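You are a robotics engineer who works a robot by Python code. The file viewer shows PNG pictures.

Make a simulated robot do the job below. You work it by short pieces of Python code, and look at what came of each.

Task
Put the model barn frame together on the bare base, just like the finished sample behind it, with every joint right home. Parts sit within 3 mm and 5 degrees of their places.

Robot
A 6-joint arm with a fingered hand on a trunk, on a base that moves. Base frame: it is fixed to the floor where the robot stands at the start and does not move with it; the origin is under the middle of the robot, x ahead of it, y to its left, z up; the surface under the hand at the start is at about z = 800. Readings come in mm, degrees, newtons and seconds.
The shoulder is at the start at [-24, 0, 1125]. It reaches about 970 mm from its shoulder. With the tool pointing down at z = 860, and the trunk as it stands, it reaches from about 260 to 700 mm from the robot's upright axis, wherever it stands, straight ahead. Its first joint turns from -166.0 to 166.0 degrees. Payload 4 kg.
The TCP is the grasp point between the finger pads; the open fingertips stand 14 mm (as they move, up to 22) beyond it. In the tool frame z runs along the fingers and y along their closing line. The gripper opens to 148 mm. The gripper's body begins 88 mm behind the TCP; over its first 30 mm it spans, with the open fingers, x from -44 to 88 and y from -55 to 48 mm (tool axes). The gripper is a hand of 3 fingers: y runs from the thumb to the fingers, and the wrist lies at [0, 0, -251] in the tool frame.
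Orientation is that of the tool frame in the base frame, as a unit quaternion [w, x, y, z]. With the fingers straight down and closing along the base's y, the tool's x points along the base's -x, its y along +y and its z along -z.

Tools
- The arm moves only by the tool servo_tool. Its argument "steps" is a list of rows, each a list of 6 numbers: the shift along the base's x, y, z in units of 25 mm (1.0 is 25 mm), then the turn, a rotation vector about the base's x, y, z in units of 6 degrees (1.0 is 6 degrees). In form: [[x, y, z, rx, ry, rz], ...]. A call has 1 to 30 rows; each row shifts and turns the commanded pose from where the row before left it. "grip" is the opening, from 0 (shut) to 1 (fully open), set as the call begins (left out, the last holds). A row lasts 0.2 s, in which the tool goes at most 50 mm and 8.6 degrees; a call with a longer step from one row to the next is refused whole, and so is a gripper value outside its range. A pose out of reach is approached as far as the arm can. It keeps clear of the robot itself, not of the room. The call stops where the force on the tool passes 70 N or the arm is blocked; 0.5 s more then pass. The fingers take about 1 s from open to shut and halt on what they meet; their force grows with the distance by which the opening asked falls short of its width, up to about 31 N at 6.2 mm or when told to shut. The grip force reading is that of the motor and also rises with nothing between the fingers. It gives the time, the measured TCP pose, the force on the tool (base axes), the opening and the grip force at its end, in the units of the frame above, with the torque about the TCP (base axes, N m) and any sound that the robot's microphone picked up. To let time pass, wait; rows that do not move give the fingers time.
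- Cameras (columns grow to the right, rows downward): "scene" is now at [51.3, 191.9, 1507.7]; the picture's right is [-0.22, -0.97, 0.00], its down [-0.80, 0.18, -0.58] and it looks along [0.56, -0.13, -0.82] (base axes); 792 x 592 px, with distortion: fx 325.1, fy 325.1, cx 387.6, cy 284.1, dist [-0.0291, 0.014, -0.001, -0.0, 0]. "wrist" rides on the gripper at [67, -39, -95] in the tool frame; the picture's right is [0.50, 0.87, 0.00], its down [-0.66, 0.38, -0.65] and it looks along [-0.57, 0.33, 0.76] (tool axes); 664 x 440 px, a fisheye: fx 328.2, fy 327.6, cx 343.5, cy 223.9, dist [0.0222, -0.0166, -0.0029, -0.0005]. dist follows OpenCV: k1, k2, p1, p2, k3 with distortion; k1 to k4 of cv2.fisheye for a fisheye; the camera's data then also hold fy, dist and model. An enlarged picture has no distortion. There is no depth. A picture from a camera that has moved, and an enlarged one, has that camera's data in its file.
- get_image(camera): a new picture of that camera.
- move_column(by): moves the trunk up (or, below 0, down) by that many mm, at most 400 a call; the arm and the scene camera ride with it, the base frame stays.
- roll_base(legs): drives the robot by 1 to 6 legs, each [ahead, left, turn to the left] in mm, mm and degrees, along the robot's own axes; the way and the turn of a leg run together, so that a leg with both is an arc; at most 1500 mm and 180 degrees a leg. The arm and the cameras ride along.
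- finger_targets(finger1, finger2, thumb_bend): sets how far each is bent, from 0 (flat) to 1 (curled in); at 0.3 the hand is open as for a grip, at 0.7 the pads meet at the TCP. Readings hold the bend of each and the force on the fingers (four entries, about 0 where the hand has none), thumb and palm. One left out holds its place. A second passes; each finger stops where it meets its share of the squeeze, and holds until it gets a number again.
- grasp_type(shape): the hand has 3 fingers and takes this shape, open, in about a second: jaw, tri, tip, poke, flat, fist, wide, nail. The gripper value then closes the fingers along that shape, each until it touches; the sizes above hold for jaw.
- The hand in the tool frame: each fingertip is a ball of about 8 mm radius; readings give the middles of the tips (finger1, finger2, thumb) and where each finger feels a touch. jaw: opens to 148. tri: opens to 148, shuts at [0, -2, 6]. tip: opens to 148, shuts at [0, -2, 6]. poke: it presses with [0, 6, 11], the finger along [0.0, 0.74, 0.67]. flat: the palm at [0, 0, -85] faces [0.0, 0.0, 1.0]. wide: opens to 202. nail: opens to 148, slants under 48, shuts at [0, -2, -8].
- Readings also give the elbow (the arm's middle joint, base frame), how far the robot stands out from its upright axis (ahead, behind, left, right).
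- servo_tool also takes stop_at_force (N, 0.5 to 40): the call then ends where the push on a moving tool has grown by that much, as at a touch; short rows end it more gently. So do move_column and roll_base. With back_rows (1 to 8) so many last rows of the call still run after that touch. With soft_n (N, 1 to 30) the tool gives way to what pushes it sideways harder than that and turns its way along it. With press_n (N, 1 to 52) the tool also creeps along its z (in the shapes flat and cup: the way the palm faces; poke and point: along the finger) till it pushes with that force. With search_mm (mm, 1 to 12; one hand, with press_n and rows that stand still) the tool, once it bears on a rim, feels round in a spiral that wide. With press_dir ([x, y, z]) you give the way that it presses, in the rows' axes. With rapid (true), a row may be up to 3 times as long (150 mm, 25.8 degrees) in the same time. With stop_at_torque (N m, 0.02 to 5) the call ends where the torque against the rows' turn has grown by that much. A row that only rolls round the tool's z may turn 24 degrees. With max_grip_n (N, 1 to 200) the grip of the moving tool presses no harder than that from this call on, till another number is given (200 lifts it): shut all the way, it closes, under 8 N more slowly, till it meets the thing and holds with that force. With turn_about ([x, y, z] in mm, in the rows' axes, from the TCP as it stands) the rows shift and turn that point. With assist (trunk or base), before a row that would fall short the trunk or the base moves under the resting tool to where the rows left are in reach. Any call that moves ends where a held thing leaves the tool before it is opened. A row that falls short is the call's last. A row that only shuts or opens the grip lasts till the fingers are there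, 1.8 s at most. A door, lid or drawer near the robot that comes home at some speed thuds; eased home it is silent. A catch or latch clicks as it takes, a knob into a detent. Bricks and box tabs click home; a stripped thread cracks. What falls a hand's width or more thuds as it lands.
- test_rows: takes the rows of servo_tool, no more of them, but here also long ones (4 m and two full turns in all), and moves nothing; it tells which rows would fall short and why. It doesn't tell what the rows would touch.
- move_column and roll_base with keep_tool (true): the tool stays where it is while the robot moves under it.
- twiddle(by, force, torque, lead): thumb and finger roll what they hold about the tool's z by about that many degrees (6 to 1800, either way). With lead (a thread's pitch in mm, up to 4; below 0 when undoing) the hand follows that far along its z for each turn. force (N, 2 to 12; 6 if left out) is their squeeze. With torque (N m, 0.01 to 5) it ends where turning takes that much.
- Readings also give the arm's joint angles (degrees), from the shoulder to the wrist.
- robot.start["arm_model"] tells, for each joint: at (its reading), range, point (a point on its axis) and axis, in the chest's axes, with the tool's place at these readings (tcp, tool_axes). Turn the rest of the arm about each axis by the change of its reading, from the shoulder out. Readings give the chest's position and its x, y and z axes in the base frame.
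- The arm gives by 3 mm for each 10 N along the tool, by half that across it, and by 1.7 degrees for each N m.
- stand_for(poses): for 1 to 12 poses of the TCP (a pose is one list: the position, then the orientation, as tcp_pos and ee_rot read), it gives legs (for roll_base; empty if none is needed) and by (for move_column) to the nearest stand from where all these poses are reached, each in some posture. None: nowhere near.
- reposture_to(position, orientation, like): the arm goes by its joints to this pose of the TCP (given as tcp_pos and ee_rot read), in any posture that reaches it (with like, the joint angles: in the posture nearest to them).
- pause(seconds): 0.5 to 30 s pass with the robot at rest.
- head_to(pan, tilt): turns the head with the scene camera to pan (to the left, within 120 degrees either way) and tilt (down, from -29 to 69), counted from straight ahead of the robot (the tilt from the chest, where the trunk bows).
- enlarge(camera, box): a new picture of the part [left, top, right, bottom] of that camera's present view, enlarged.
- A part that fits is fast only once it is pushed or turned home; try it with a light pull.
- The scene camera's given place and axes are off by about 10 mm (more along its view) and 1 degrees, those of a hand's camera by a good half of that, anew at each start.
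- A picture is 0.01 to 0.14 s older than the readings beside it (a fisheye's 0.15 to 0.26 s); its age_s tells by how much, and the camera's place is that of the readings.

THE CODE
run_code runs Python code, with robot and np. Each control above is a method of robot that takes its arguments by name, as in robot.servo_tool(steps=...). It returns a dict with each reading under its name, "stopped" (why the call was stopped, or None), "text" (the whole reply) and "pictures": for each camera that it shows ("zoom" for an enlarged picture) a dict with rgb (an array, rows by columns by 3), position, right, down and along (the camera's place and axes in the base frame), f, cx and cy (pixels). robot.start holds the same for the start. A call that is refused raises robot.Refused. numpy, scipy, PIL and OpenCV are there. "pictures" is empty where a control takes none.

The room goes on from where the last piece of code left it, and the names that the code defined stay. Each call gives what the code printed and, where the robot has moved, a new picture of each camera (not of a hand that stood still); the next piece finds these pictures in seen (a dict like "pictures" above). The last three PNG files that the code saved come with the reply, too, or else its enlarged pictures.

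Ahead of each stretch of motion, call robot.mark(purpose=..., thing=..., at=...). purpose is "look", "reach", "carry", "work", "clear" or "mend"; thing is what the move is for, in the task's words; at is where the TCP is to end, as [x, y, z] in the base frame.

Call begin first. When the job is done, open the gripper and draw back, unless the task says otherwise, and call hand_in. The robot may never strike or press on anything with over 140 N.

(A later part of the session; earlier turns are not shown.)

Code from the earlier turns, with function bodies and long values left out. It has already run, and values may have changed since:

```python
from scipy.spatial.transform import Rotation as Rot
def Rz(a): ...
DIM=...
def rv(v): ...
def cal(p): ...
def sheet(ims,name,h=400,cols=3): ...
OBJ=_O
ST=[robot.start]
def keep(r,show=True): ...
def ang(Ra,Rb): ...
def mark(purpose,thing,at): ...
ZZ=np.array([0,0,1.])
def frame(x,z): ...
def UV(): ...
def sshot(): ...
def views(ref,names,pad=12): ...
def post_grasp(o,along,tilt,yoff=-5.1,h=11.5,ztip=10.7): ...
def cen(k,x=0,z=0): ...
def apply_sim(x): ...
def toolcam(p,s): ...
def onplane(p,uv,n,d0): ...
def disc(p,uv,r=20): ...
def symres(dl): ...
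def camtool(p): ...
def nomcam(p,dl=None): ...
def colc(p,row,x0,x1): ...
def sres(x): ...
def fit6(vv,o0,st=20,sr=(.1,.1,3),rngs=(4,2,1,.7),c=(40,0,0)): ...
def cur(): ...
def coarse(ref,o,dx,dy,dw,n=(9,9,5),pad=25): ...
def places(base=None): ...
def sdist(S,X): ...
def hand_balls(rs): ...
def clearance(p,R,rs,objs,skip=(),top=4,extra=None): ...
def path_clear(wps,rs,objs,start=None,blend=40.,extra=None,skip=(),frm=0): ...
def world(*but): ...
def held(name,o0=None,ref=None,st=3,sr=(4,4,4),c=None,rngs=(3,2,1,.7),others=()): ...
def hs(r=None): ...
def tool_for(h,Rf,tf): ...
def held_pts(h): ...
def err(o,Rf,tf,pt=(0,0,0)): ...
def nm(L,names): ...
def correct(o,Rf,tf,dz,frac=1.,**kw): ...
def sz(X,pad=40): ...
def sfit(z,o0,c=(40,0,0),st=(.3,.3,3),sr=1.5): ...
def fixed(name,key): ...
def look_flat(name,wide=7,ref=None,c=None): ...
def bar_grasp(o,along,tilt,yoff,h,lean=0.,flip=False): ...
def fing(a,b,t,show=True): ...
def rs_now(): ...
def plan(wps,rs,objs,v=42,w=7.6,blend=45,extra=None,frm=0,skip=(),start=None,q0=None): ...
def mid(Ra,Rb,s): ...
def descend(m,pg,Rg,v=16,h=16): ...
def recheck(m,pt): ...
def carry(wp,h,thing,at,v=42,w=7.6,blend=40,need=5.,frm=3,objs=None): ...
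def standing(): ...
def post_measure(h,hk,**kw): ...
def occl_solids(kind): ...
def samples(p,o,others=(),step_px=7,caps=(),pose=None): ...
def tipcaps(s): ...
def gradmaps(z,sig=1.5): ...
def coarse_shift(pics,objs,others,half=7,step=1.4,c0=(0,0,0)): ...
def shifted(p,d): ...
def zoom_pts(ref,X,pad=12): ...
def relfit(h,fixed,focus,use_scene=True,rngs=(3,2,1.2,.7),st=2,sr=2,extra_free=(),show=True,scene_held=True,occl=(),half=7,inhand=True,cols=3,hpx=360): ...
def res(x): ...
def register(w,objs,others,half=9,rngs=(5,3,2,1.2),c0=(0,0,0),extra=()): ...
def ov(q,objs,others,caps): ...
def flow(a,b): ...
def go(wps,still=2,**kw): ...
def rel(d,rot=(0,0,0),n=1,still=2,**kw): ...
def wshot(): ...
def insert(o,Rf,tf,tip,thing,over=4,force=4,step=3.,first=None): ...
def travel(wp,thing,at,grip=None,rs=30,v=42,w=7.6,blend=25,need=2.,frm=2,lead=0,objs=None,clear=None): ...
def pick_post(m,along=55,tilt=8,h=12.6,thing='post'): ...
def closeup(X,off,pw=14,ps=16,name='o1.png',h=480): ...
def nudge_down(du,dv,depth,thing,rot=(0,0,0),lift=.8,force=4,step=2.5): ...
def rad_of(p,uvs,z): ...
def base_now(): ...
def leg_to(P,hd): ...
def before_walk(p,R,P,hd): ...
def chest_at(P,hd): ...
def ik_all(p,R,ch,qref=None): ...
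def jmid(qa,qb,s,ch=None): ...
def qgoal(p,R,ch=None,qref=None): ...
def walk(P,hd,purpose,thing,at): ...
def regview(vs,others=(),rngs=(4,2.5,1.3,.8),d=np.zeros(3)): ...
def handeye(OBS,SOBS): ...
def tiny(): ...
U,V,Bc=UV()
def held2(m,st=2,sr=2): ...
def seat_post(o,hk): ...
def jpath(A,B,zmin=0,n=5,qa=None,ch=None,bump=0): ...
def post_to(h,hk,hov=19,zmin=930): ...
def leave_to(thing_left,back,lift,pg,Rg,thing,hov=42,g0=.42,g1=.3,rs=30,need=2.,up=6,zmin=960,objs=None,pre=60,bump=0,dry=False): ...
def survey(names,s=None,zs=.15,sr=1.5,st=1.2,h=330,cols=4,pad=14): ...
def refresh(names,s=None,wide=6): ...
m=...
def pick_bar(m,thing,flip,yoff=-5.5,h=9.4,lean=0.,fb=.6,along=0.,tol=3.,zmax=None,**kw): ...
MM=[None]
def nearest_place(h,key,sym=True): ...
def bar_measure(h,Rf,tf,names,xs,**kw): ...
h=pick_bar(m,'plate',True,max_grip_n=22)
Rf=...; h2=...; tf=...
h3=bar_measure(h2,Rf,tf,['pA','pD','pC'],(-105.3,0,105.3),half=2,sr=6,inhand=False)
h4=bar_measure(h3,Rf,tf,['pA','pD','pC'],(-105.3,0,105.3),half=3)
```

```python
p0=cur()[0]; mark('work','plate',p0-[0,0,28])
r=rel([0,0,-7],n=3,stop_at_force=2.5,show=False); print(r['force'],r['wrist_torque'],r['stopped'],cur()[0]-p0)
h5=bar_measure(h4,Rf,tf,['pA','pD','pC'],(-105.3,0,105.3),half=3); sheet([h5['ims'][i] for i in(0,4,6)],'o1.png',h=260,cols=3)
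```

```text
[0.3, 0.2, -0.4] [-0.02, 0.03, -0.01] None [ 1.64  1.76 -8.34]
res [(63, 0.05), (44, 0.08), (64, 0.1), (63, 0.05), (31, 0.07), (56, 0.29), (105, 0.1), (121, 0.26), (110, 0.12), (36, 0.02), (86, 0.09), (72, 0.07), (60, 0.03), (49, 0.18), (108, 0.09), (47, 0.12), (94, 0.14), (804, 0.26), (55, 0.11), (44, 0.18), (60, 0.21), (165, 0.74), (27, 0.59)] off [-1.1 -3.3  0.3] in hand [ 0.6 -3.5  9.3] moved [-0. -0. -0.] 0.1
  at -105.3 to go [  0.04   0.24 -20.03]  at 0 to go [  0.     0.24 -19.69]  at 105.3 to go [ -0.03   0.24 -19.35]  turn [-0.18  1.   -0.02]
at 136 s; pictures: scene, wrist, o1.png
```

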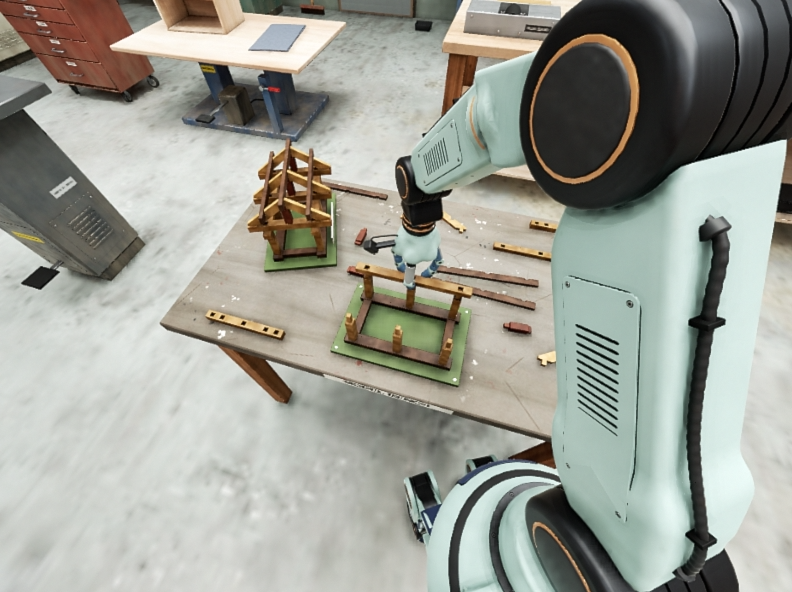

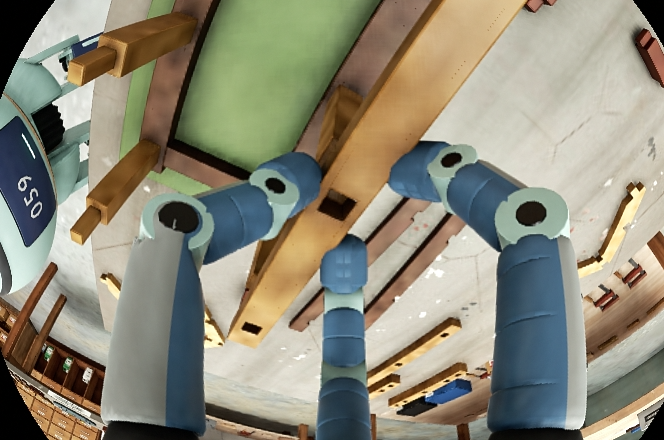

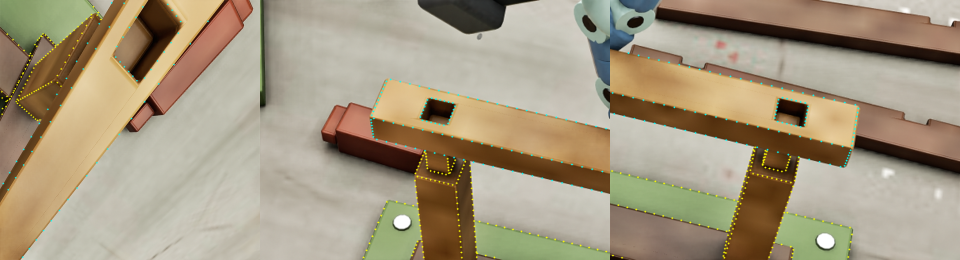

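```python
p0=cur()[0]; mark('work','plate',p0-[0,0,20])
r=rel([0,0,-24],rot=V*.6,n=6,stop_at_force=6,still=0,show=False); print(r['force'],r['stopped'] and r['stopped'][:20],cur()[0]-p0)
h6=bar_measure(h5,Rf,tf,['pA','pD','pC'],(-105.3,0,105.3),half=3); ims=[h6['ims'][i] for i in(4,6)]
if abs((tf-h6['t'])[2])<2:
    fixed('l1','plateF'); pg,Rg=bar_grasp(OBJ['l2'],0,0,-5.5,9.4,flip=True); print(clearance(pg,Rg,31,world('l2')))
    if leave_to('plate',28,[0,0,12],pg,Rg,'plate',hov=45,g0=.36,g1=.31,zmin=930,pre=40,up=0):
        m=look_flat('l2',wide=5); ims+=survey(['l1'],zs=1.5,sr=1,pad=8)+[m['im']]
sheet(ims,'o1.png',h=280,cols=4)
```

```text
[-0.9, 0.1, 1.5] stopped in row 6: th [ -0.15  -1.93 -17.35]
res [(82, 0.08), (49, 0.16), (72, 0.05), (96, 0.07), (63, 0.21), (80, 0.08), (43, 0.15), (110, 0.21), (98, 0.13), (36, 0.02), (71, 0.07), (76, 0.06), (60, 0.07), (37, 0.13), (95, 0.07), (46, 0.06), (77, 0.1), (804, 0.21), (43, 0.06), (37, 0.15), (48, 0.15), (150, 0.78), (37, 0.46)] off [-0.5 -0.9 -2. ] in hand [ 0.9 -3.9  8.9] moved [ 0.2 -0.4 -0.4] 0.3
  at -105.3 to go [ 0.06 -0.26 -0.6 ]  at 0 to go [-0.03 -0.26 -0.53]  at 105.3 to go [-0.11 -0.26 -0.47]  turn [-0.03  0.31 -0.05]
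[('table', (1.1, 'f1tip')), ('tC', (13.0, 'f2d')), ('u2', (50.2, 'thm')), ('tB', (71.1, 'f2d'))]
{'err': 0.0, 'margin': [132.0, 62.0, 40.0, 159.0, 55.0, 138.0], 'maxstep': 4.0, 'n': 14, 'end': [32.0, 56.0, 0.0, 60.0, 5.0, 58.0, -5.0]} 
  [('pD', (17.0, 'thtip', '2/40')), ('l1', (19.6, 'f2tip', '0/40')), ('l2', (33.8, 'f2tip', '40/40')), ('tC', (41.5, 'f2tip', '40/40')), ('table', (46.1, 'f1tip', '40/40'))]
F [-0.1, -0.4, 0.1] left [ 0.9  0.5 -0.5] None q [32.2, 56.4, 0.0, 59.0, 4.4, 58.3, -5.2]
fit: [('w120', 'l2', 157, 0.08), ('w120', 'l2', 110, 0.21)]
l2 shift [-2.7  0.8 -0.1] table 799.7
plateF off [-0.  -0.5  1.4] turn [ 0.5 -0.2  0.3] |
at 143 s; pictures: scene, wrist, o1.png
```

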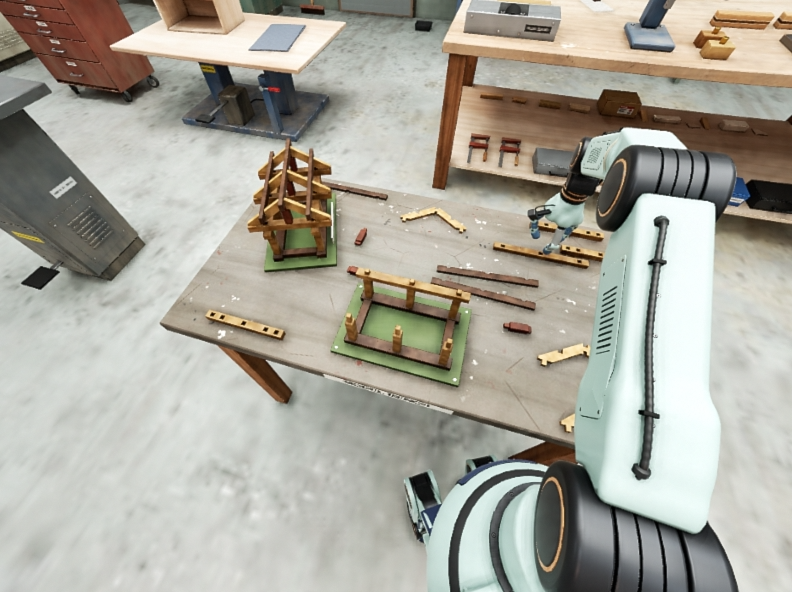

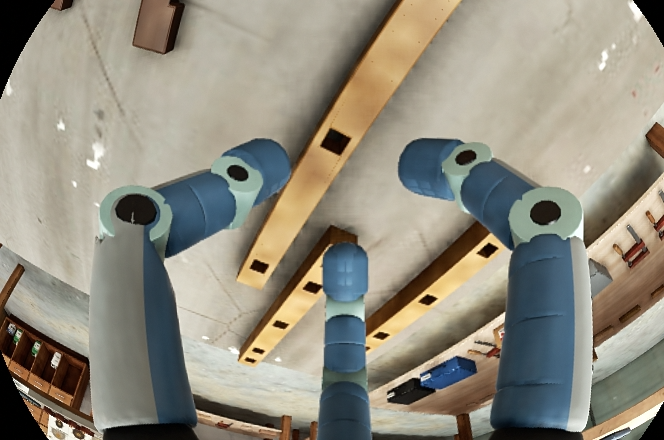

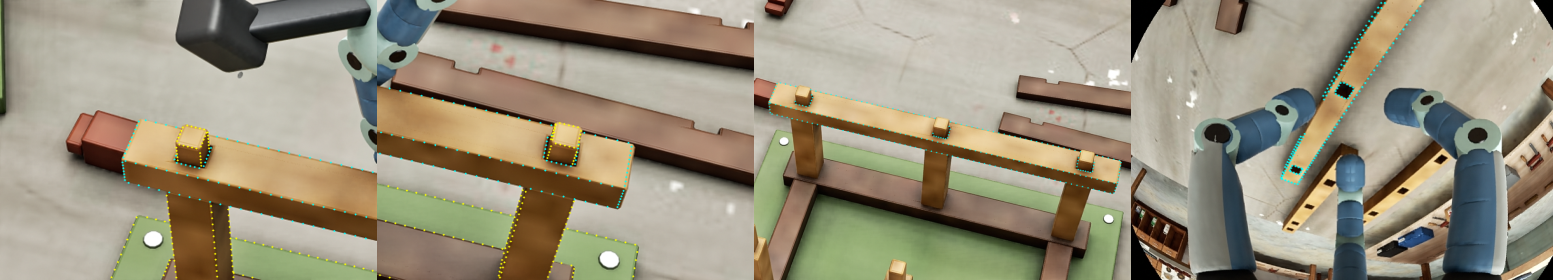

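```python
fixed('l1','plateF')
def expect(h,mm,y=-3.3,roll=-1.8):
    """in-hand pose expected after lifting: as it lay, shifted to the fingers"""
    o=dict(h); o['Rt']=rv([roll,0,0])@mm['Rt']; o['tt']=mm['tt'].copy(); o['tt'][1]+=y-mm['g'][1]; o['tt'][2]+=.4; return o
print(np.degrees(Rot.from_matrix(h4['Rt']@rv([0,180,0]).T).as_rotvec()))
_held2=held2
def held2(m,**kw):
    MM[0]=m; return _held2(m,**kw)
h=pick_bar(m,'plate',True,max_grip_n=22)
if h:
    rl=np.degrees(Rot.from_matrix(h4['Rt']@rv([0,180,0]).T).as_rotvec())[0]; h=expect(h,MM[0],roll=rl)
    C,tf=nearest_place(h,'plateN'); Rf=min(C,key=lambda R:ang(R,h['R'])); tf=tf+U*.25+V*.25; pi_,Ri=tool_for(h,Rf,tf); p0,R0=cur()
    wp=[(p0+[0,0,70],R0),(p0+(pi_-p0)*[.3,.3,0]+[0,0,175],mid(R0,Ri,.5)),(pi_+[0,0,62],Ri),(pi_+[0,0,30.5],Ri)]
    if carry(wp,h,'plate',pi_,v=38,blend=30,need=4): h2=bar_measure(h,Rf,tf,['pB','pE','pF'],(-105.3,0,105.3),half=4); sheet([h2['ims'][i] for i in(0,-3,-1)],'o1.png',h=260)
```

```text
[-2.02  0.11 -0.41]
F [-0.2, -0.1, 1.1] ff [0.0, 0.2, 0.0, 0.1, 0.7, 0.0] None
fit: [('w122', 'l2', 180, 0.09), ('w122', 'l2', 153, 0.09)]
grasp point in tool [ 1.6 -4.7  7.9] tip height 8.8 axis [-1.    0.   -0.01]
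F [-1.3, 0.1, 5.9] {'bend': [0.6, 0.6, 0.64], 'finger forces': [0.3, 0.1, 0.0, 0.2, 6.1, 0.0], 'fingertips': [[23.0, 12.8, 5.8], [-23.4, 14.0, 6.7], [-0.3, -24.5, 9.0]], 'touch': [None, None, [-1.3, -26.6, 17.1]]}
fit: [('w123', 'l2', 171, 0.09), ('w123', 'l2', 142, 0.09)]
in hand [ 1.5 -4.8 10.4] turned 0.2
{'err': 0.0, 'margin': [132.0, 58.0, 21.0, 159.0, 56.0, 125.0], 'maxstep': 7.0, 'n': 19, 'end': [-17.0, 12.0, 0.0, 126.0, -1.0, 36.0, 47.0]} 
  [('pE', (14.4, 'thtip', '52/52')), ('pF', (19.2, 'held', '52/52')), ('pB', (19.2, 'held', '52/52')), ('tC', (27.6, 'held', '3/52')), ('table', (36.5, 'held', '3/52'))]
F [0.2, 0.6, -0.1] ff [0.0, 0.0, 0.0, 0.0, 0.1, 0.0] left [-1.4 -0.9  2.9] None
res [(160, 0.12), (74, 0.07), (113, 0.15), (78, 0.08), (45, 0.16), (58, 0.25), (117, 0.13), (116, 0.06), (82, 0.07), (78, 0.11), (169, 0.12), (130, 0.13), (614, 0.21), (68, 0.14), (42, 0.13), (69, 0.11), (225, 0.46), (35, 0.37)] off [ 0.9 -0.8  0.2] in hand [ 7.4 -6.5  1.4] moved [ 5.8 -3.2 -7. ] 10.5
  at -105.3 to go [  1.85  -5.2  -37.25]  at 0 to go [  0.71  -5.23 -34.91]  at 105.3 to go [ -0.43  -5.26 -32.57]  turn [-1.33 10.67 -0.5 ]
at 150 s; pictures: scene, wrist, o1.png
```

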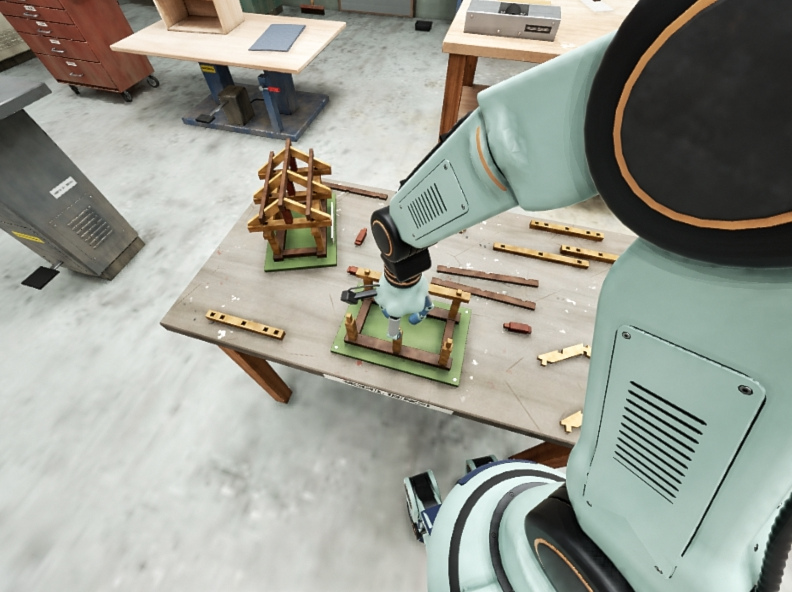

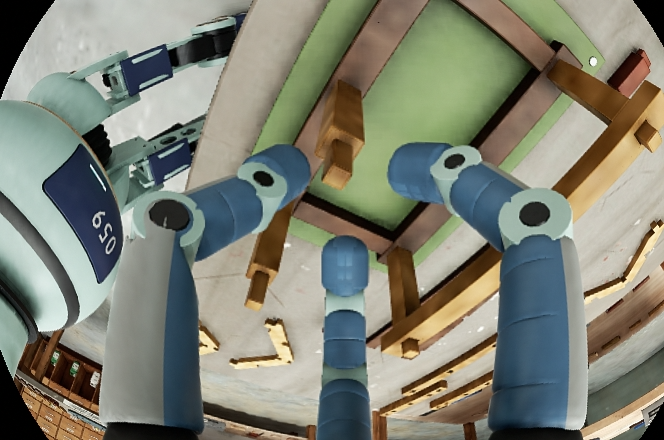

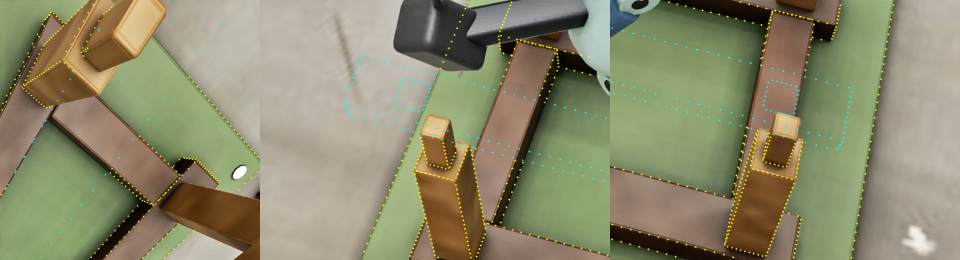

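```python
def gripped():
    f=ST[0]['finger forces']; T=ST[0].get('touch') or [None]*3
    ok=f[0]>2 and f[1]>2 and f[4]>5 and T[2] is not None and T[2][2]<12.5
    if not ok: print('GRIP NOT GOOD',f,T)
    return ok
def pick_bar(m,thing,flip,yoff=-5.5,h=10.4,lean=0.,fb=.6,along=0.,tol=3.,zmax=None,**kw):
    pg,Rg=bar_grasp(m,along,0,yoff,h,lean=lean,flip=flip); mark('reach',thing,pg); p0,R0=cur()
    r=go([(pg+[0,0,min(18,(p0[2]-pg[2])*.6)],Rg),(pg,Rg)],v=16,blend=8,show=False,**kw); print('F',r['force'],'ff',r['finger forces'],r['stopped'])
    mm=recheck(m,(along,0,0)); th=(cur()[0]+cur()[1]@[0,0,6])[2]-mm['zt']; MM[0]=mm
    if max(r['finger forces'])>.45: rel([0,0,1.2],still=0,show=False); mm['tt']=mm['tt']+cur()[1].T@[0,0,-1.2]; print('raised')
    if abs(mm['g'][1]-yoff)<tol and abs(mm['g'][0])<6 and th<(zmax or h+1.6):
        fing(fb,fb,.8)
        if gripped(): return expect(mm,mm,roll=-2.)
    sheet([mm['im']],'o1.png',h=330); print('NOT GRIPPED')
refresh(['l2']); p0,R0=cur(); pg,Rg=bar_grasp(OBJ['l2'],0,0,-5.5,10.4,flip=True)
wp=[(p0+[0,0,22],R0),(pg+(p0-pg)*[.35,.35,0]+[0,0,160],mid(R0,Rg,.6)),(pg+[0,0,45],Rg)]
qs,inf,c=plan(wp,31,world()); mark('mend','plate',pg); go(wp,grip=.31,v=42,w=7.6,blend=35,show=False)
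m=look_flat('l2',wide=5); h=pick_bar(m,'plate',True,max_grip_n=22)
if h:
    C,tf=nearest_place(h,'plateN'); Rf=min(C,key=lambda R:ang(R,h['R'])); tf=tf+U*.25+V*.25; pi_,Ri=tool_for(h,Rf,tf); p0,R0=cur()
    wp=[(p0+[0,0,70],R0),(p0+(pi_-p0)*[.3,.3,0]+[0,0,175],mid(R0,Ri,.5)),(pi_+[0,0,62],Ri),(pi_+[0,0,30.5],Ri)]
    if carry(wp,h,'plate',pi_,v=38,blend=30,need=4) and gripped(): h2=bar_measure(h,Rf,tf,['pB','pE','pF'],(-105.3,0,105.3),half=4); sheet([h2['ims'][i] for i in(0,-3,-1)],'o1.png',h=260)
```

```text
l2 [-1.6 -0.6  0. ]; 
{'err': 0.0, 'margin': [132.0, 62.0, 21.0, 159.0, 57.0, 125.0], 'maxstep': 8.0, 'n': 15, 'end': [32.0, 56.0, 0.0, 60.0, 5.0, 58.0, -6.0]} 
  [('pE', (16.6, 'thtip', '0/46')), ('pC', (26.9, 'f2tip', '11/46')), ('l2', (34.9, 'f1tip', '46/46')), ('l1', (38.0, 'f2tip', '11/46')), ('pD', (41.5, 'f1tip', '9/46'))]
fit: [('w127', 'l2', 162, 0.08), ('w127', 'l2', 118, 0.17)]
l2 shift [-2.8  0.8  0. ] table 800.9
F [-0.7, 0.3, -1.0] ff [0.1, 0.0, 0.0, 0.1, 0.1, 0.0] None
fit: [('w128', 'l2', 187, 0.09), ('w128', 'l2', 155, 0.1)]
grasp point in tool [-0.1 -6.5 10.5] tip height 11.3 axis [-1.  0. -0.]
F [0.7, 0.1, 1.8] {'bend': [0.6, 0.6, 0.66], 'finger forces': [7.6, 8.3, 0.0, 0.1, 15.1, 0.0], 'fingertips': [[23.3, 12.6, 6.1], [-22.1, 12.2, 6.0], [0.2, -17.3, 6.7]], 'touch': [[23.2, 8.0, 5.3], [-23.1, 8.0, 5.7], [0.0, -11.6, 6.5]]}
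{'err': 0.0, 'margin': [132.0, 58.0, 22.0, 159.0, 57.0, 125.0], 'maxstep': 7.0, 'n': 19, 'end': [-17.0, 12.0, 0.0, 125.0, -1.0, 37.0, 47.0]} 
  [('pE', (11.8, 'thtip', '52/52')), ('pF', (19.2, 'held', '52/52')), ('pB', (19.2, 'held', '52/52')), ('tC', (25.5, 'held', '3/52')), ('table', (34.9, 'held', '3/52'))]
F [-0.1, 0.4, 0.0] ff [7.4, 7.6, 0.0, 0.0, 14.9, 0.0] left [ 1.4 -1.8  1.1] None
res [(59, 0.04), (171, 0.15), (83, 0.07), (44, 0.05), (118, 0.11), (61, 0.16), (105, 0.09), (117, 0.31), (110, 0.13), (120, 0.12), (110, 0.09), (75, 0.04), (87, 0.08), (77, 0.12), (107, 0.11), (170, 0.12), (107, 0.13), (616, 0.19), (65, 0.16), (42, 0.11), (54, 0.12), (234, 0.42), (27, 0.45)] off [ 0.5 -2.2 -0.6] in hand [ 0.2 -3.6 10.6] moved [ 0.3 -0.3 -0.3] 1.9
  at -105.3 to go [ -0.95  -0.12 -29.01]  at 0 to go [  1.3   -0.15 -29.1 ]  at 105.3 to go [  3.56  -0.17 -29.19]  turn [0.07 1.71 1.23]
at 161 s; pictures: scene, wrist, o1.png
```

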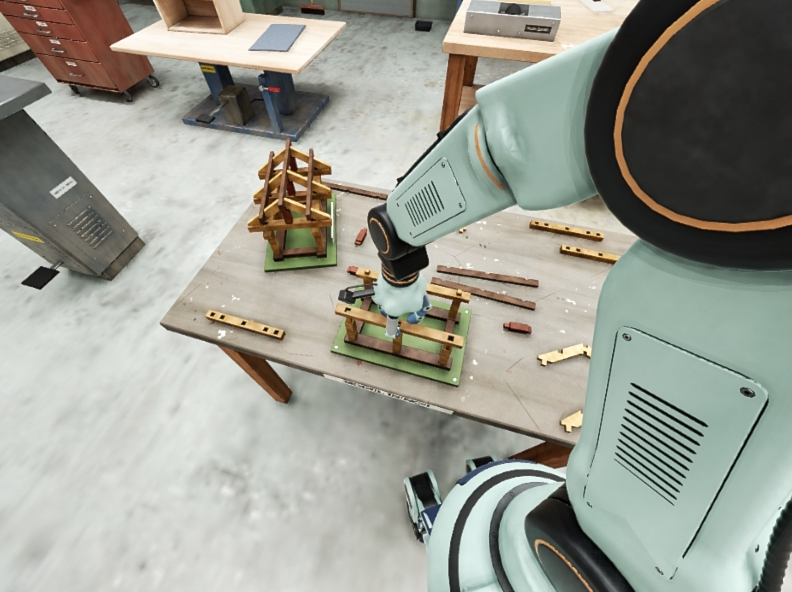

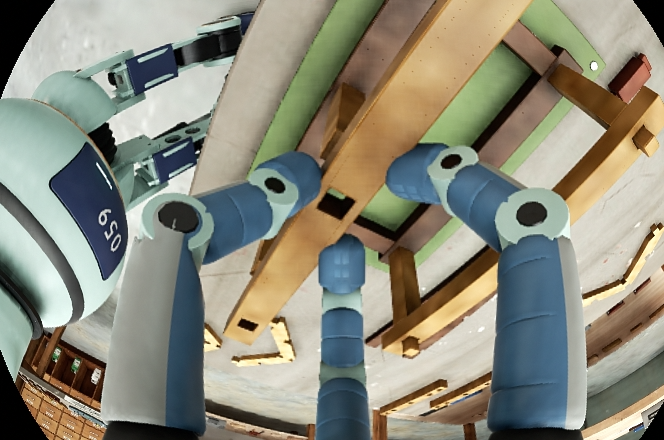

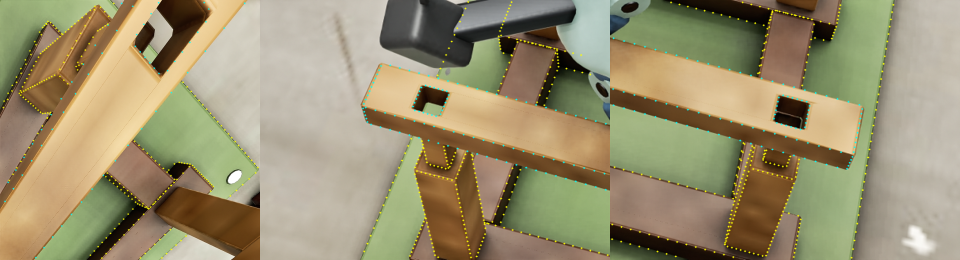

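```python
def worst(o,Rf,tf,xs): return max(np.abs(((tf+Rf@[x,0,0])-(o['t']+o['R']@[x,0,0]))@np.c_[U,V]).max() for x in xs)
def start_bar(o,Rf,tf,names,xs,tip,thing,tol=.4,dip=4.,**kw):
    """line the bar up just over the tenons (tip = their free length), then start it on them"""
    for i in range(2):
        if worst(o,Rf,tf,xs)<tol and ang(o['R'],Rf)<1.5: break
        mark('carry',thing,tool_for(o,Rf,tf)[0]); correct(o,Rf,tf,tip+3.2,show=False); o=bar_measure(o,Rf,tf,names,xs,half=3,**kw)
        if worst(o,Rf,tf,xs)<.9: break
    pw,Rt=o['tool']; Rn_=Rf@o['Rt'].T; dp=tf-Rn_@o['tt']-pw; dr=np.degrees(Rot.from_matrix(Rn_@Rt.T).as_rotvec()); dz=-dp[2]-tip+dip
    if worst(o,Rf,tf,xs)>1.2: print('NOT TRUE'); return o
    mark('work',thing,cur()[0]+dp); rows=[list(np.r_[dp[:2],-.5]/25)+list(dr/6)]+[[0,0,-(dz-.5)/75,0,0,0]]*3+[[0.]*6]*2
    r=keep(robot.servo_tool(steps=rows,stop_at_force=2.5),False); print(r['force'],r['wrist_torque'],r['stopped'])
    return bar_measure(o,Rf,tf,names,xs,half=3,**kw)
def home_bar(o,Rf,tf,thing,force=6):
    gap=(o['t']-tf)[2]; mark('work',thing,cur()[0]-ZZ*gap); dr=np.degrees(Rot.from_matrix(Rf@o['R'].T).as_rotvec())*[1,1,0]
    r=rel([0,0,-gap-4.5],rot=dr,n=int(np.ceil((gap+4.5)/4)),stop_at_force=force,still=0,show=False); print(r['force'],r['stopped'] and r['stopped'][:20])
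xs=(-105.3,0,105.3); nms=['pB','pE','pF']
h3=start_bar(h2,Rf,tf,nms,xs,24.9,'plate'); sheet([h3['ims'][i] for i in(0,-3,-1)],'o1.png',h=260)
```

```text
move [ 1.57  0.4  -1.12] [-0.43  1.66  1.23]
res [(60, 0.05), (159, 0.08), (74, 0.08), (43, 0.07), (119, 0.18), (77, 0.13), (101, 0.1), (117, 0.28), (110, 0.1), (126, 0.11), (110, 0.09), (74, 0.07), (87, 0.05), (84, 0.11), (108, 0.11), (168, 0.11), (121, 0.14), (623, 0.2), (65, 0.16), (46, 0.2), (64, 0.15), (230, 0.42), (30, 0.45)] off [ 1.3 -0.5 -0.7] in hand [ 0.2 -3.6 10.6] moved [0. 0. 0.] 0.1
  at -105.3 to go [ -1.21   0.37 -28.49]  at 0 to go [ -1.14   0.37 -28.41]  at 105.3 to go [ -1.07   0.37 -28.34]  turn [-0.04 -0.03  0.04]
move [-1.21  0.03 -0.31] [-0.03 -0.04  0.04]
res [(60, 0.05), (161, 0.09), (63, 0.12), (51, 0.04), (122, 0.14), (67, 0.17), (107, 0.09), (121, 0.28), (111, 0.09), (123, 0.13), (107, 0.08), (71, 0.05), (86, 0.05), (74, 0.11), (108, 0.09), (168, 0.13), (119, 0.13), (618, 0.2), (64, 0.12), (41, 0.14), (61, 0.14), (233, 0.38), (27, 0.44)] off [-1.  -2.2 -1.6] in hand [ 0.1 -3.6 10.6] moved [-0.  0. -0.] 0.1
  at -105.3 to go [  0.29  -0.09 -28.57]  at 0 to go [  0.14  -0.09 -28.25]  at 105.3 to go [ -0.02  -0.09 -27.93]  turn [-0.17  0.09 -0.08]
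[-0.3, 0.1, -0.6] [0.05, 0.0, -0.01] None
res [(66, 0.05), (169, 0.13), (60, 0.09), (51, 0.03), (125, 0.11), (64, 0.23), (100, 0.09), (118, 0.29), (109, 0.1), (115, 0.1), (96, 0.13), (71, 0.04), (86, 0.11), (68, 0.1), (106, 0.1), (172, 0.1), (106, 0.12), (614, 0.23), (59, 0.14), (38, 0.17), (57, 0.18), (237, 0.32), (27, 0.53)] off [ 1.2 -1.4 -1.2] in hand [ 0.  -3.6 10.7] moved [-0.1 -0.   0.1] 0.1
  at -105.3 to go [ -0.15   0.39 -21.15]  at 0 to go [ -0.2    0.39 -20.98]  at 105.3 to go [ -0.25   0.39 -20.8 ]  turn [-0.09  0.09 -0.03]
at 164 s; pictures: scene, wrist, o1.png
```

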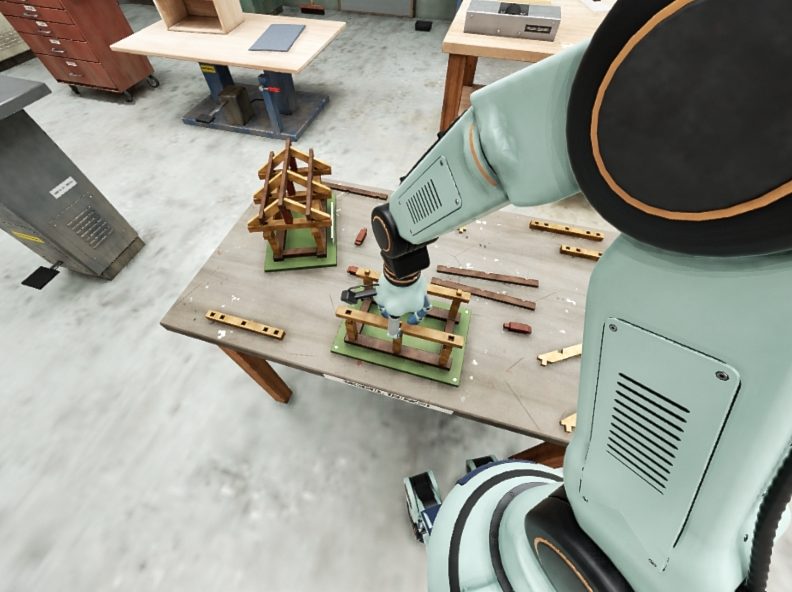

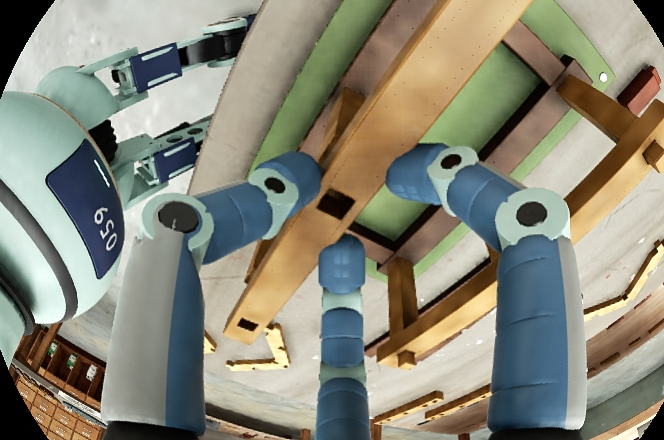

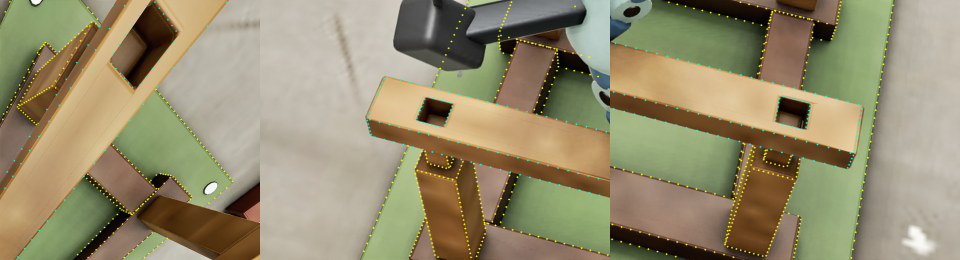

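```python
def brief(o,Rf,tf,names,xs,**kw): return bar_measure(o,Rf,tf,names,xs,show=False,**kw)
home_bar(h3,Rf,tf,'plate'); h4=brief(h3,Rf,tf,nms,xs,half=3); ims=[h4['ims'][i] for i in(-3,-1)]
if abs((tf-h4['t'])[2])<2:
    fixed('l2','plateN'); S1b=138*U-403*V; hd=base_now()[1]
    pg,Rg=bar_grasp(OBJ['tC'],0,0,-5.5,11,flip=True); print(clearance(pg,Rg,31,world('tC'))); pb,Rb=before_walk(pg,Rg,S1b,hd)
    if leave_to('plate',28,[0,0,15],pb,Rb,'tie beam',hov=70,g0=.36,g1=.31,zmin=975,pre=40,up=0):
        walk(S1b,hd,'reach','tie beam',pg); keep(robot.pause(seconds=.5),False); m=look_flat('tC',wide=7); ims+=[m['im']]
sheet(ims,'o1.png',h=260,cols=4)
```

```text
[0.6, 0.4, 2.3] stopped in row 7: th
  at -105.3 to go [-0.02 -0.52 -0.57]  at 0 to go [-0.01 -0.52 -0.55]  at 105.3 to go [ 0.01 -0.52 -0.53]  turn [-0.01  0.53  0.01]
[('table', (2.7, 'f1tip')), ('tB', (34.3, 'f1d')), ('u2', (149.9, 'cam')), ('u1', (203.9, 'cam'))]
{'err': 0.0, 'margin': [118.0, 57.0, 23.0, 158.0, 45.0, 128.0], 'maxstep': 5.0, 'n': 20, 'end': [46.0, 61.0, 0.0, 46.0, 6.0, 67.0, -19.0]} 
  [('pE', (17.3, 'thtip', '0/62')), ('l2', (18.9, 'f1tip', '0/62')), ('pD', (25.9, 'f1tip', '9/62')), ('l1', (36.5, 'f1tip', '8/62')), ('tC', (55.9, 'f1tip', '62/62'))]
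F [-1.0, 0.9, -0.6] left [ 1.   1.4 -0.6] None q [46.1, 61.4, 0.0, 46.3, 5.8, 67.3, -18.9]
stand (u,v) [ 141. -402.] heading 45.7 stopped None t 173.6
fit: [('w139', 'tC', 198, 0.08), ('w139', 'tC', 125, 0.27)]
tC shift [-1.8  2.4 -0.1] table 801.6
at 174 s; pictures: scene, wrist, o1.png
```

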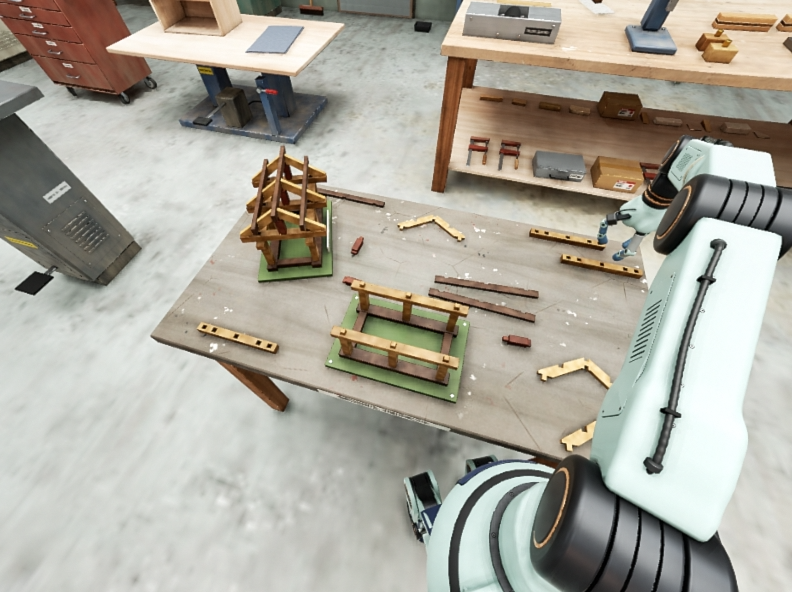

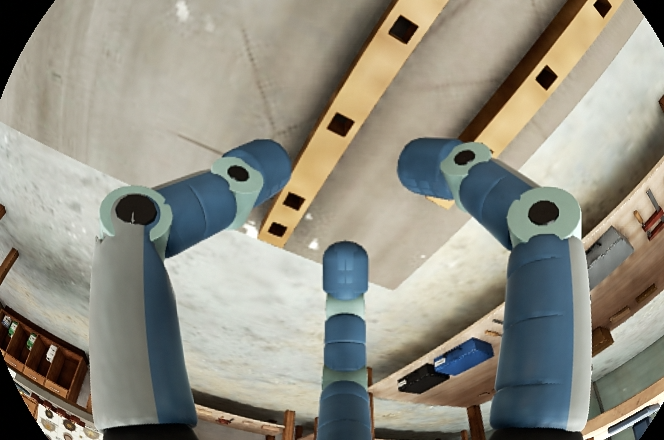

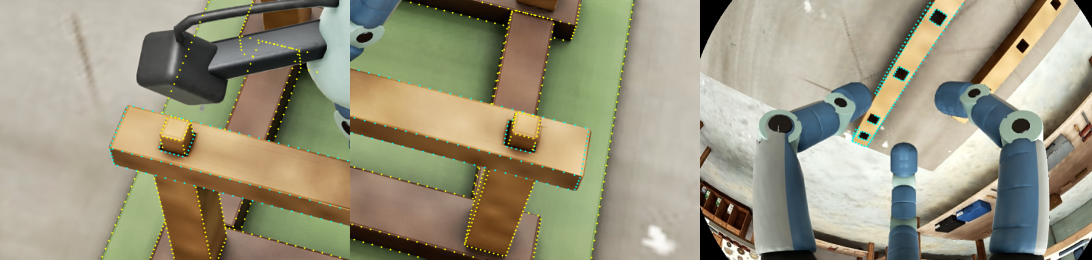

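```python
POSTS=['pA','pB','pD','pE','pF','pC']
ims=survey(POSTS,sr=.5)
def tie_target(m_,posts):
    q=places()['tie'+m_]; T=[OBJ[k]['t']+OBJ[k]['R'][:,0]*100 for k in posts]; c=(T[0]+T[1])/2; e=T[0]-T[1]; tf=np.r_[c[:2],q['t'][2]]; Rf=Rz(np.degrees(np.arctan2(e[1],e[0]))); print('target off',((tf-q['t'])@np.c_[U,V]).round(2),'span',round(np.linalg.norm(e[:2]),2),2*DIM['a']); return Rf,tf
def tie_to(h,m_,posts,sgn=1,zmin=985):
    Rf,tf=tie_target(m_,posts); Rf=max([Rf,Rf@rv([0,0,180])],key=lambda R:sgn*(tool_for(h,R,tf)[1][:,0]@U)); pi_,Ri=tool_for(h,Rf,tf); p0,R0=cur()
    wp=jpath((p0+[0,0,70],R0),(pi_+[0,0,48],Ri),zmin)+[(pi_+[0,0,17],Ri)]
    if carry(wp,h,'tie beam',pi_,v=40,blend=35,need=4) and gripped():
        o=bar_measure(h,Rf,tf,posts+['l1','l2'],(-60.2,60.2),half=4,show=False); sheet([o['ims'][i] for i in(0,1,-2,-1)],'o1.png',h=260,cols=4); return o,Rf,tf
    return None,Rf,tf
tiny(); h=pick_bar(m,'tie beam',True,h=11.2,max_grip_n=22)
if h: h2,Rf,tf=tie_to(h,'L',['pA','pB'])
```

```text
postFL off [ 0.6 -0.1  0. ] turn [ 0.  -0.3 -0.1] | postNL off [ 0.2  0.2 -0. ] turn [-0.  -0.1  0. ] | postFM off [0.4 0.1 0. ] turn [-0.  -0.2 -0.8] | postNM off [0.5 0.2 0. ] turn [-0.1 -0.2 -0.3] | postNR off [0.2 0.5 0. ] turn [ 0.  -0.1  0.2] | postFR off [0.6 0.1 0. ] turn [ 0.1 -0.3 -0. ] | 
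F [-0.2, 0.7, 0.3] ff [0.0, 0.1, 0.0, 0.0, 0.1, 0.1] None
fit: [('w141', 'tC', 230, 0.1), ('w141', 'tC', 184, 0.13)]
grasp point in tool [-0.4 -4.3  8.4] tip height 10.9 axis [-1.  0.  0.]
F [0.6, -0.4, 0.4] {'bend': [0.6, 0.6, 0.66], 'finger forces': [8.3, 7.1, 0.1, 0.1, 15.1, 0.0], 'fingertips': [[23.5, 14.3, 6.0], [-24.0, 14.0, 6.4], [0.2, -15.9, 7.3]], 'touch': [[23.0, 8.8, 5.9], [-23.8, 8.4, 5.9], [0.5, -11.9, 7.2]]}
target off [0.02 0.06] span 120.56 120.43410549404469
{'err': 0.0, 'margin': [118.0, 50.0, 37.0, 158.0, 45.0, 27.0], 'maxstep': 10.0, 'n': 24, 'end': [-24.0, 21.0, 0.0, 110.0, -3.0, 40.0, 145.0]} 
  [('pA', (7.8, 'held', '72/72')), ('pB', (7.8, 'held', '72/72')), ('l1', (17.0, 'held', '72/72')), ('l2', (17.0, 'held', '72/72')), ('pD', (34.5, 'held', '55/72'))]
F [-0.6, -0.3, -0.2] ff [7.9, 7.4, 0.0, 0.0, 15.4, 0.1] left [-2.7 -1.5 -1.6] None
  at -60.2 to go [ -0.5    0.09 -18.33]  at 60.2 to go [ -0.51  -1.18 -18.43]  turn [ 2.53 -0.07  0.6 ]
at 183 s; pictures: scene, wrist, o1.png
```

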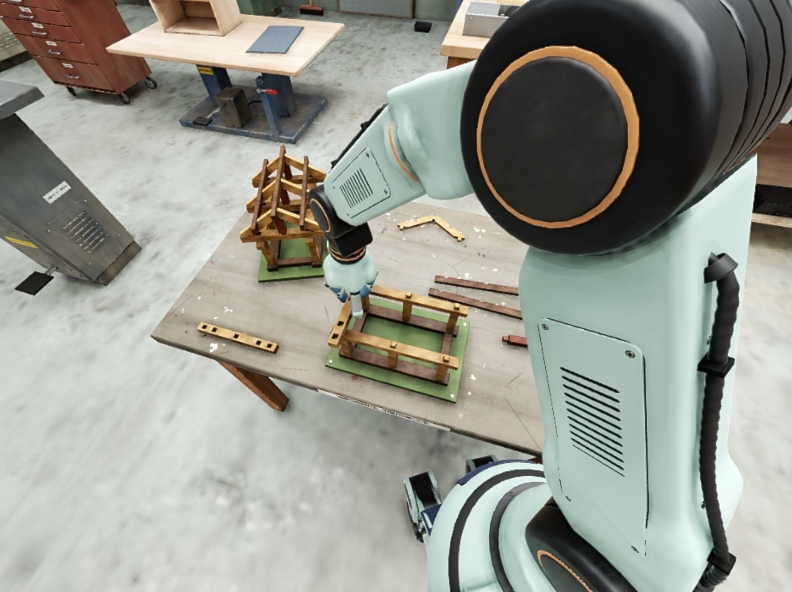

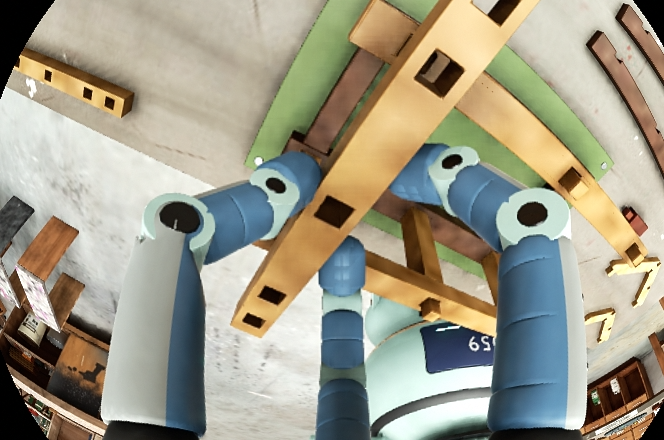

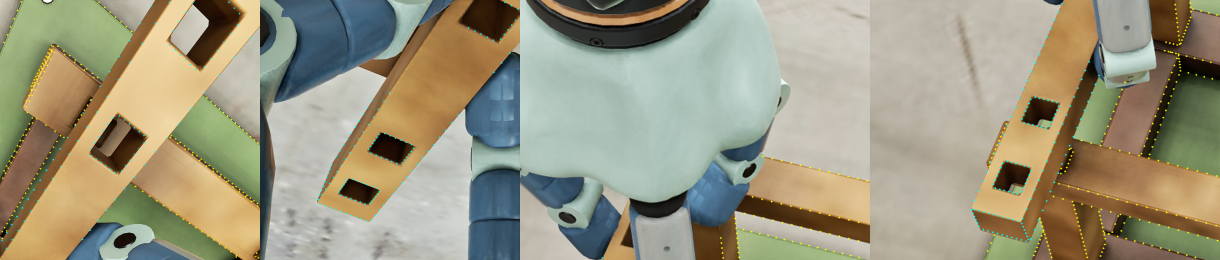

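```python
def loosen(k,st=(.6,.6,.2),sr=.3):
    q=places()[OBJ[k]['key']]; OBJ[k]['prior']=(q['R'],q['t'],np.array(st,float),np.full(3,sr)*1. if np.isscalar(sr) else np.array(sr)); OBJ[k]['c']=[0,0,0]
loosen('l1'); loosen('l2')
xs=(-60.2,60.2); nms=['pA','pB','l1','l2']
h3=start_bar(h2,Rf,tf,nms,xs,11.3,'tie beam',extra_free=('l1','l2'),show=False); sheet([h3['ims'][i] for i in(0,1,-1)],'o1.png',h=260,cols=4)
print([((OBJ[k]['t']-OBJ[k]['prior'][1])@np.c_[U,V,ZZ]).round(2) for k in('l1','l2')])
```

```text
move [-0.19 -0.98 -4.06] [2.44 0.66 0.6 ]
  at -60.2 to go [ -0.16   0.92 -15.04]  at 60.2 to go [ -0.16   0.02 -15.38]  turn [ 0.06 -0.16  0.43]
move [-0.27  0.4  -0.72] [ 0.11 -0.14  0.43]
  at -60.2 to go [  0.01  -0.53 -14.05]  at 60.2 to go [  0.01  -0.43 -14.43]  turn [-0.09 -0.18 -0.05]
[-0.3, -0.1, -0.6] [0.03, 0.02, -0.03] None
  at -60.2 to go [ 0.8  -0.02 -7.09]  at 60.2 to go [ 0.8   0.02 -6.49]  turn [-0.25  0.28 -0.02]
[array([-0.02,  0.71,  0.43]), array([ 0.19,  0.98, -0.11])]
at 186 s; pictures: scene, wrist, o1.png
```

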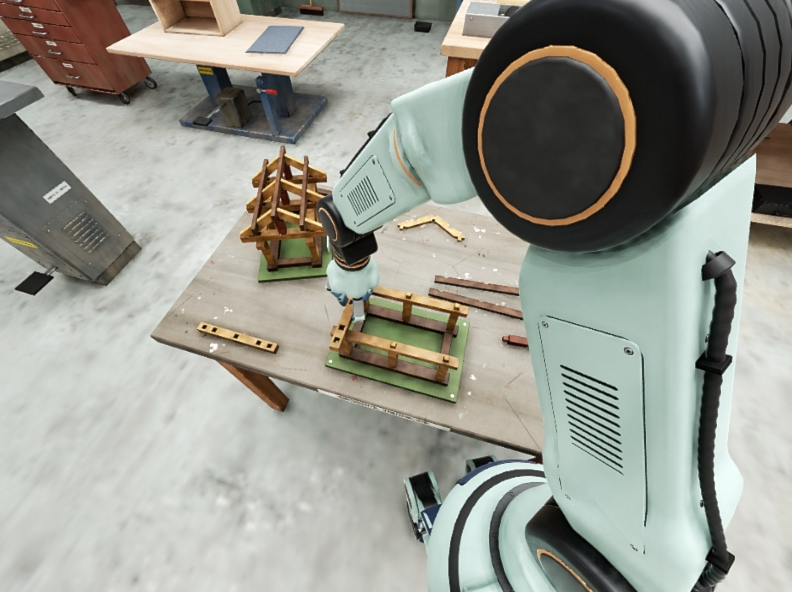

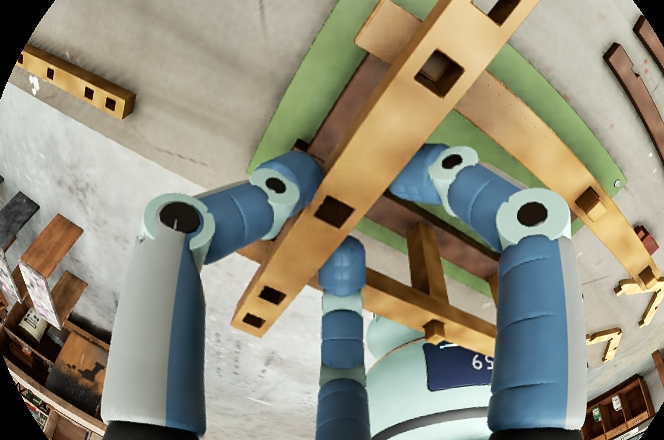

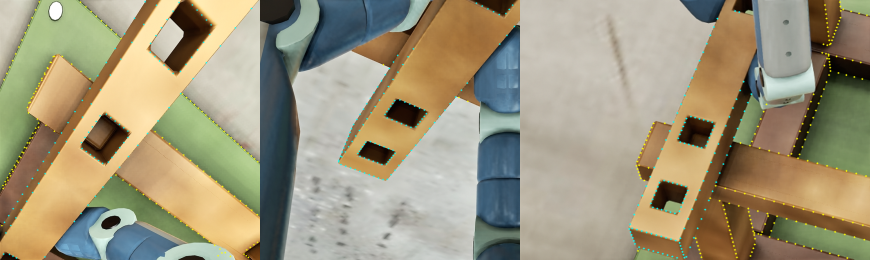

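```python
def placed(name,key,o=None,st=(.6,.6,.2)):
    fixed(name,key); loosen(name,st)
    if o is not None:
        q=OBJ[name]; R=min([o['R']@rv(r) for r in([0,0,0],[0,0,180],[0,180,0],[180,0,0])],key=lambda R:ang(R,q['R'])); w=Rot.from_matrix(R@q['R'].T).as_rotvec()
        q['R']=Rz(np.degrees(w[2]))@q['R']; q['t']=np.r_[o['t'][:2],q['t'][2]]
home_bar(h3,Rf,tf,'tie beam'); h4=brief(h3,Rf,tf,nms,xs,half=3); ims=[h4['ims'][i] for i in(-1,)]
if abs((tf-h4['t'])[2])<2:
    placed('tC','tieL',h4)
    pg,Rg=bar_grasp(OBJ['tB'],0,0,-5.5,12.6,lean=-7,flip=True); print(clearance(pg,Rg,31,world('tB')),qgoal(pg,Rg))
    if leave_to('tie beam',28,[0,0,15],pg,Rg,'tie beam',hov=40,g0=.36,g1=.31,zmin=985,pre=25,up=0):
        m=look_flat('tB',wide=6); ims+=[m['im']]
sheet(ims,'o1.png',h=260,cols=4)
```

```text
[-0.6, -0.6, 1.2] stopped in row 3: th
  at -60.2 to go [ 0.01 -0.64 -1.4 ]  at 60.2 to go [ 0.01 -0.38 -0.79]  turn [-0.25  0.29 -0.12]
[('table', (1.2, 'thtip')), ('u2', (165.6, 'thm')), ('r1', (220.9, 'cam')), ('u1', (236.0, 'thm'))] [37.74 81.03  0.   15.53  5.98 70.56 -9.91]
{'err': 0.0, 'margin': [126.0, 43.0, 19.0, 158.0, 41.0, 32.0], 'maxstep': 9.0, 'n': 21, 'end': [38.0, 75.0, 0.0, 21.0, 6.0, 71.0, -10.0]} 
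  [('tC', (15.5, 'f1tip', '0/67')), ('tB', (27.3, 'thtip', '67/67')), ('pA', (31.7, 'f1tip', '0/67')), ('l1', (34.6, 'f1tip', '0/67')), ('pB', (38.5, 'f2tip', '0/67'))]
F [0.1, 0.4, -0.2] left [ 1.4 -0.6  1.7] None q [37.8, 73.5, 0.0, 24.9, 6.0, 68.7, -10.2]
fit: [('w152', 'tB', 212, 0.1), ('w152', 'tB', 148, 0.24)]
tB shift [-1.2  0.6  0. ] table 801.2
at 193 s; pictures: scene, wrist, o1.png
```

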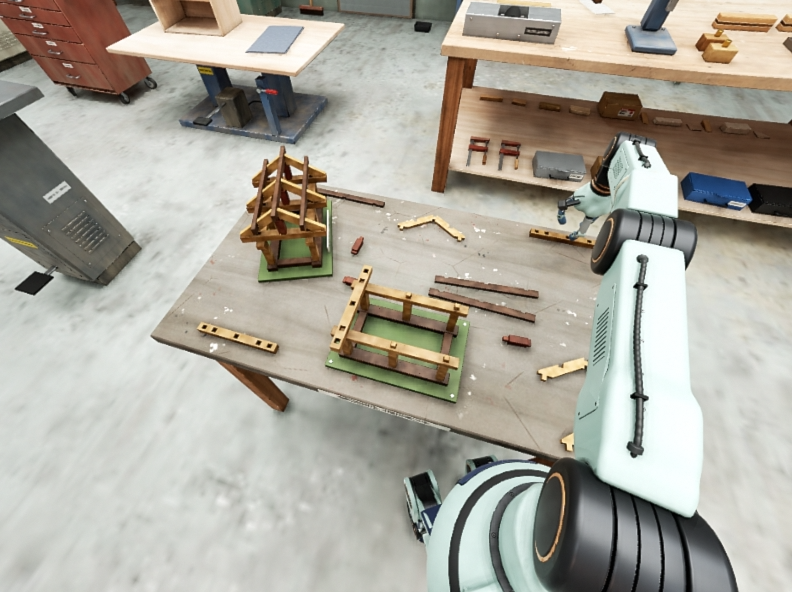

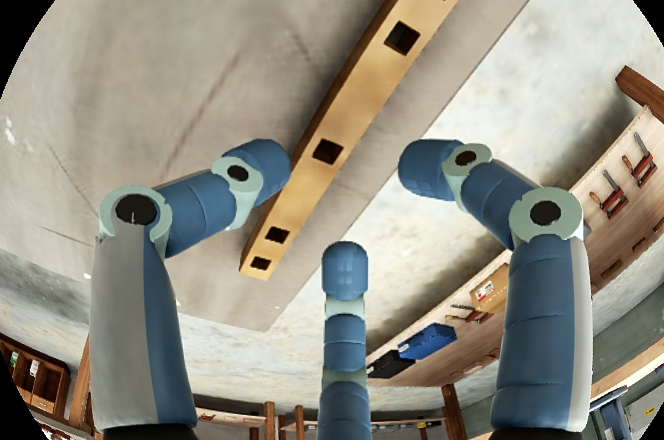

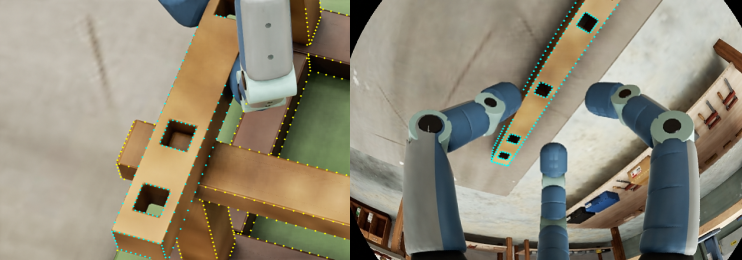

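```python
tiny(); h=pick_bar(m,'tie beam',True,h=12.7,lean=-8,zmax=14.2,max_grip_n=22)
if h: h2,Rf,tf=tie_to(h,'M',['pD','pE'])
```

```text
F [0.4, -0.1, -0.1] ff [0.1, 0.1, 0.1, 0.1, 0.0, 0.0] None
fit: [('w153', 'tB', 226, 0.09), ('w153', 'tB', 174, 0.13)]
grasp point in tool [ 1.2 -6.8 11.5] tip height 15.0 axis [-1. -0. -0.]
NOT GRIPPED
at 195 s; pictures: scene, wrist, o1.png
```

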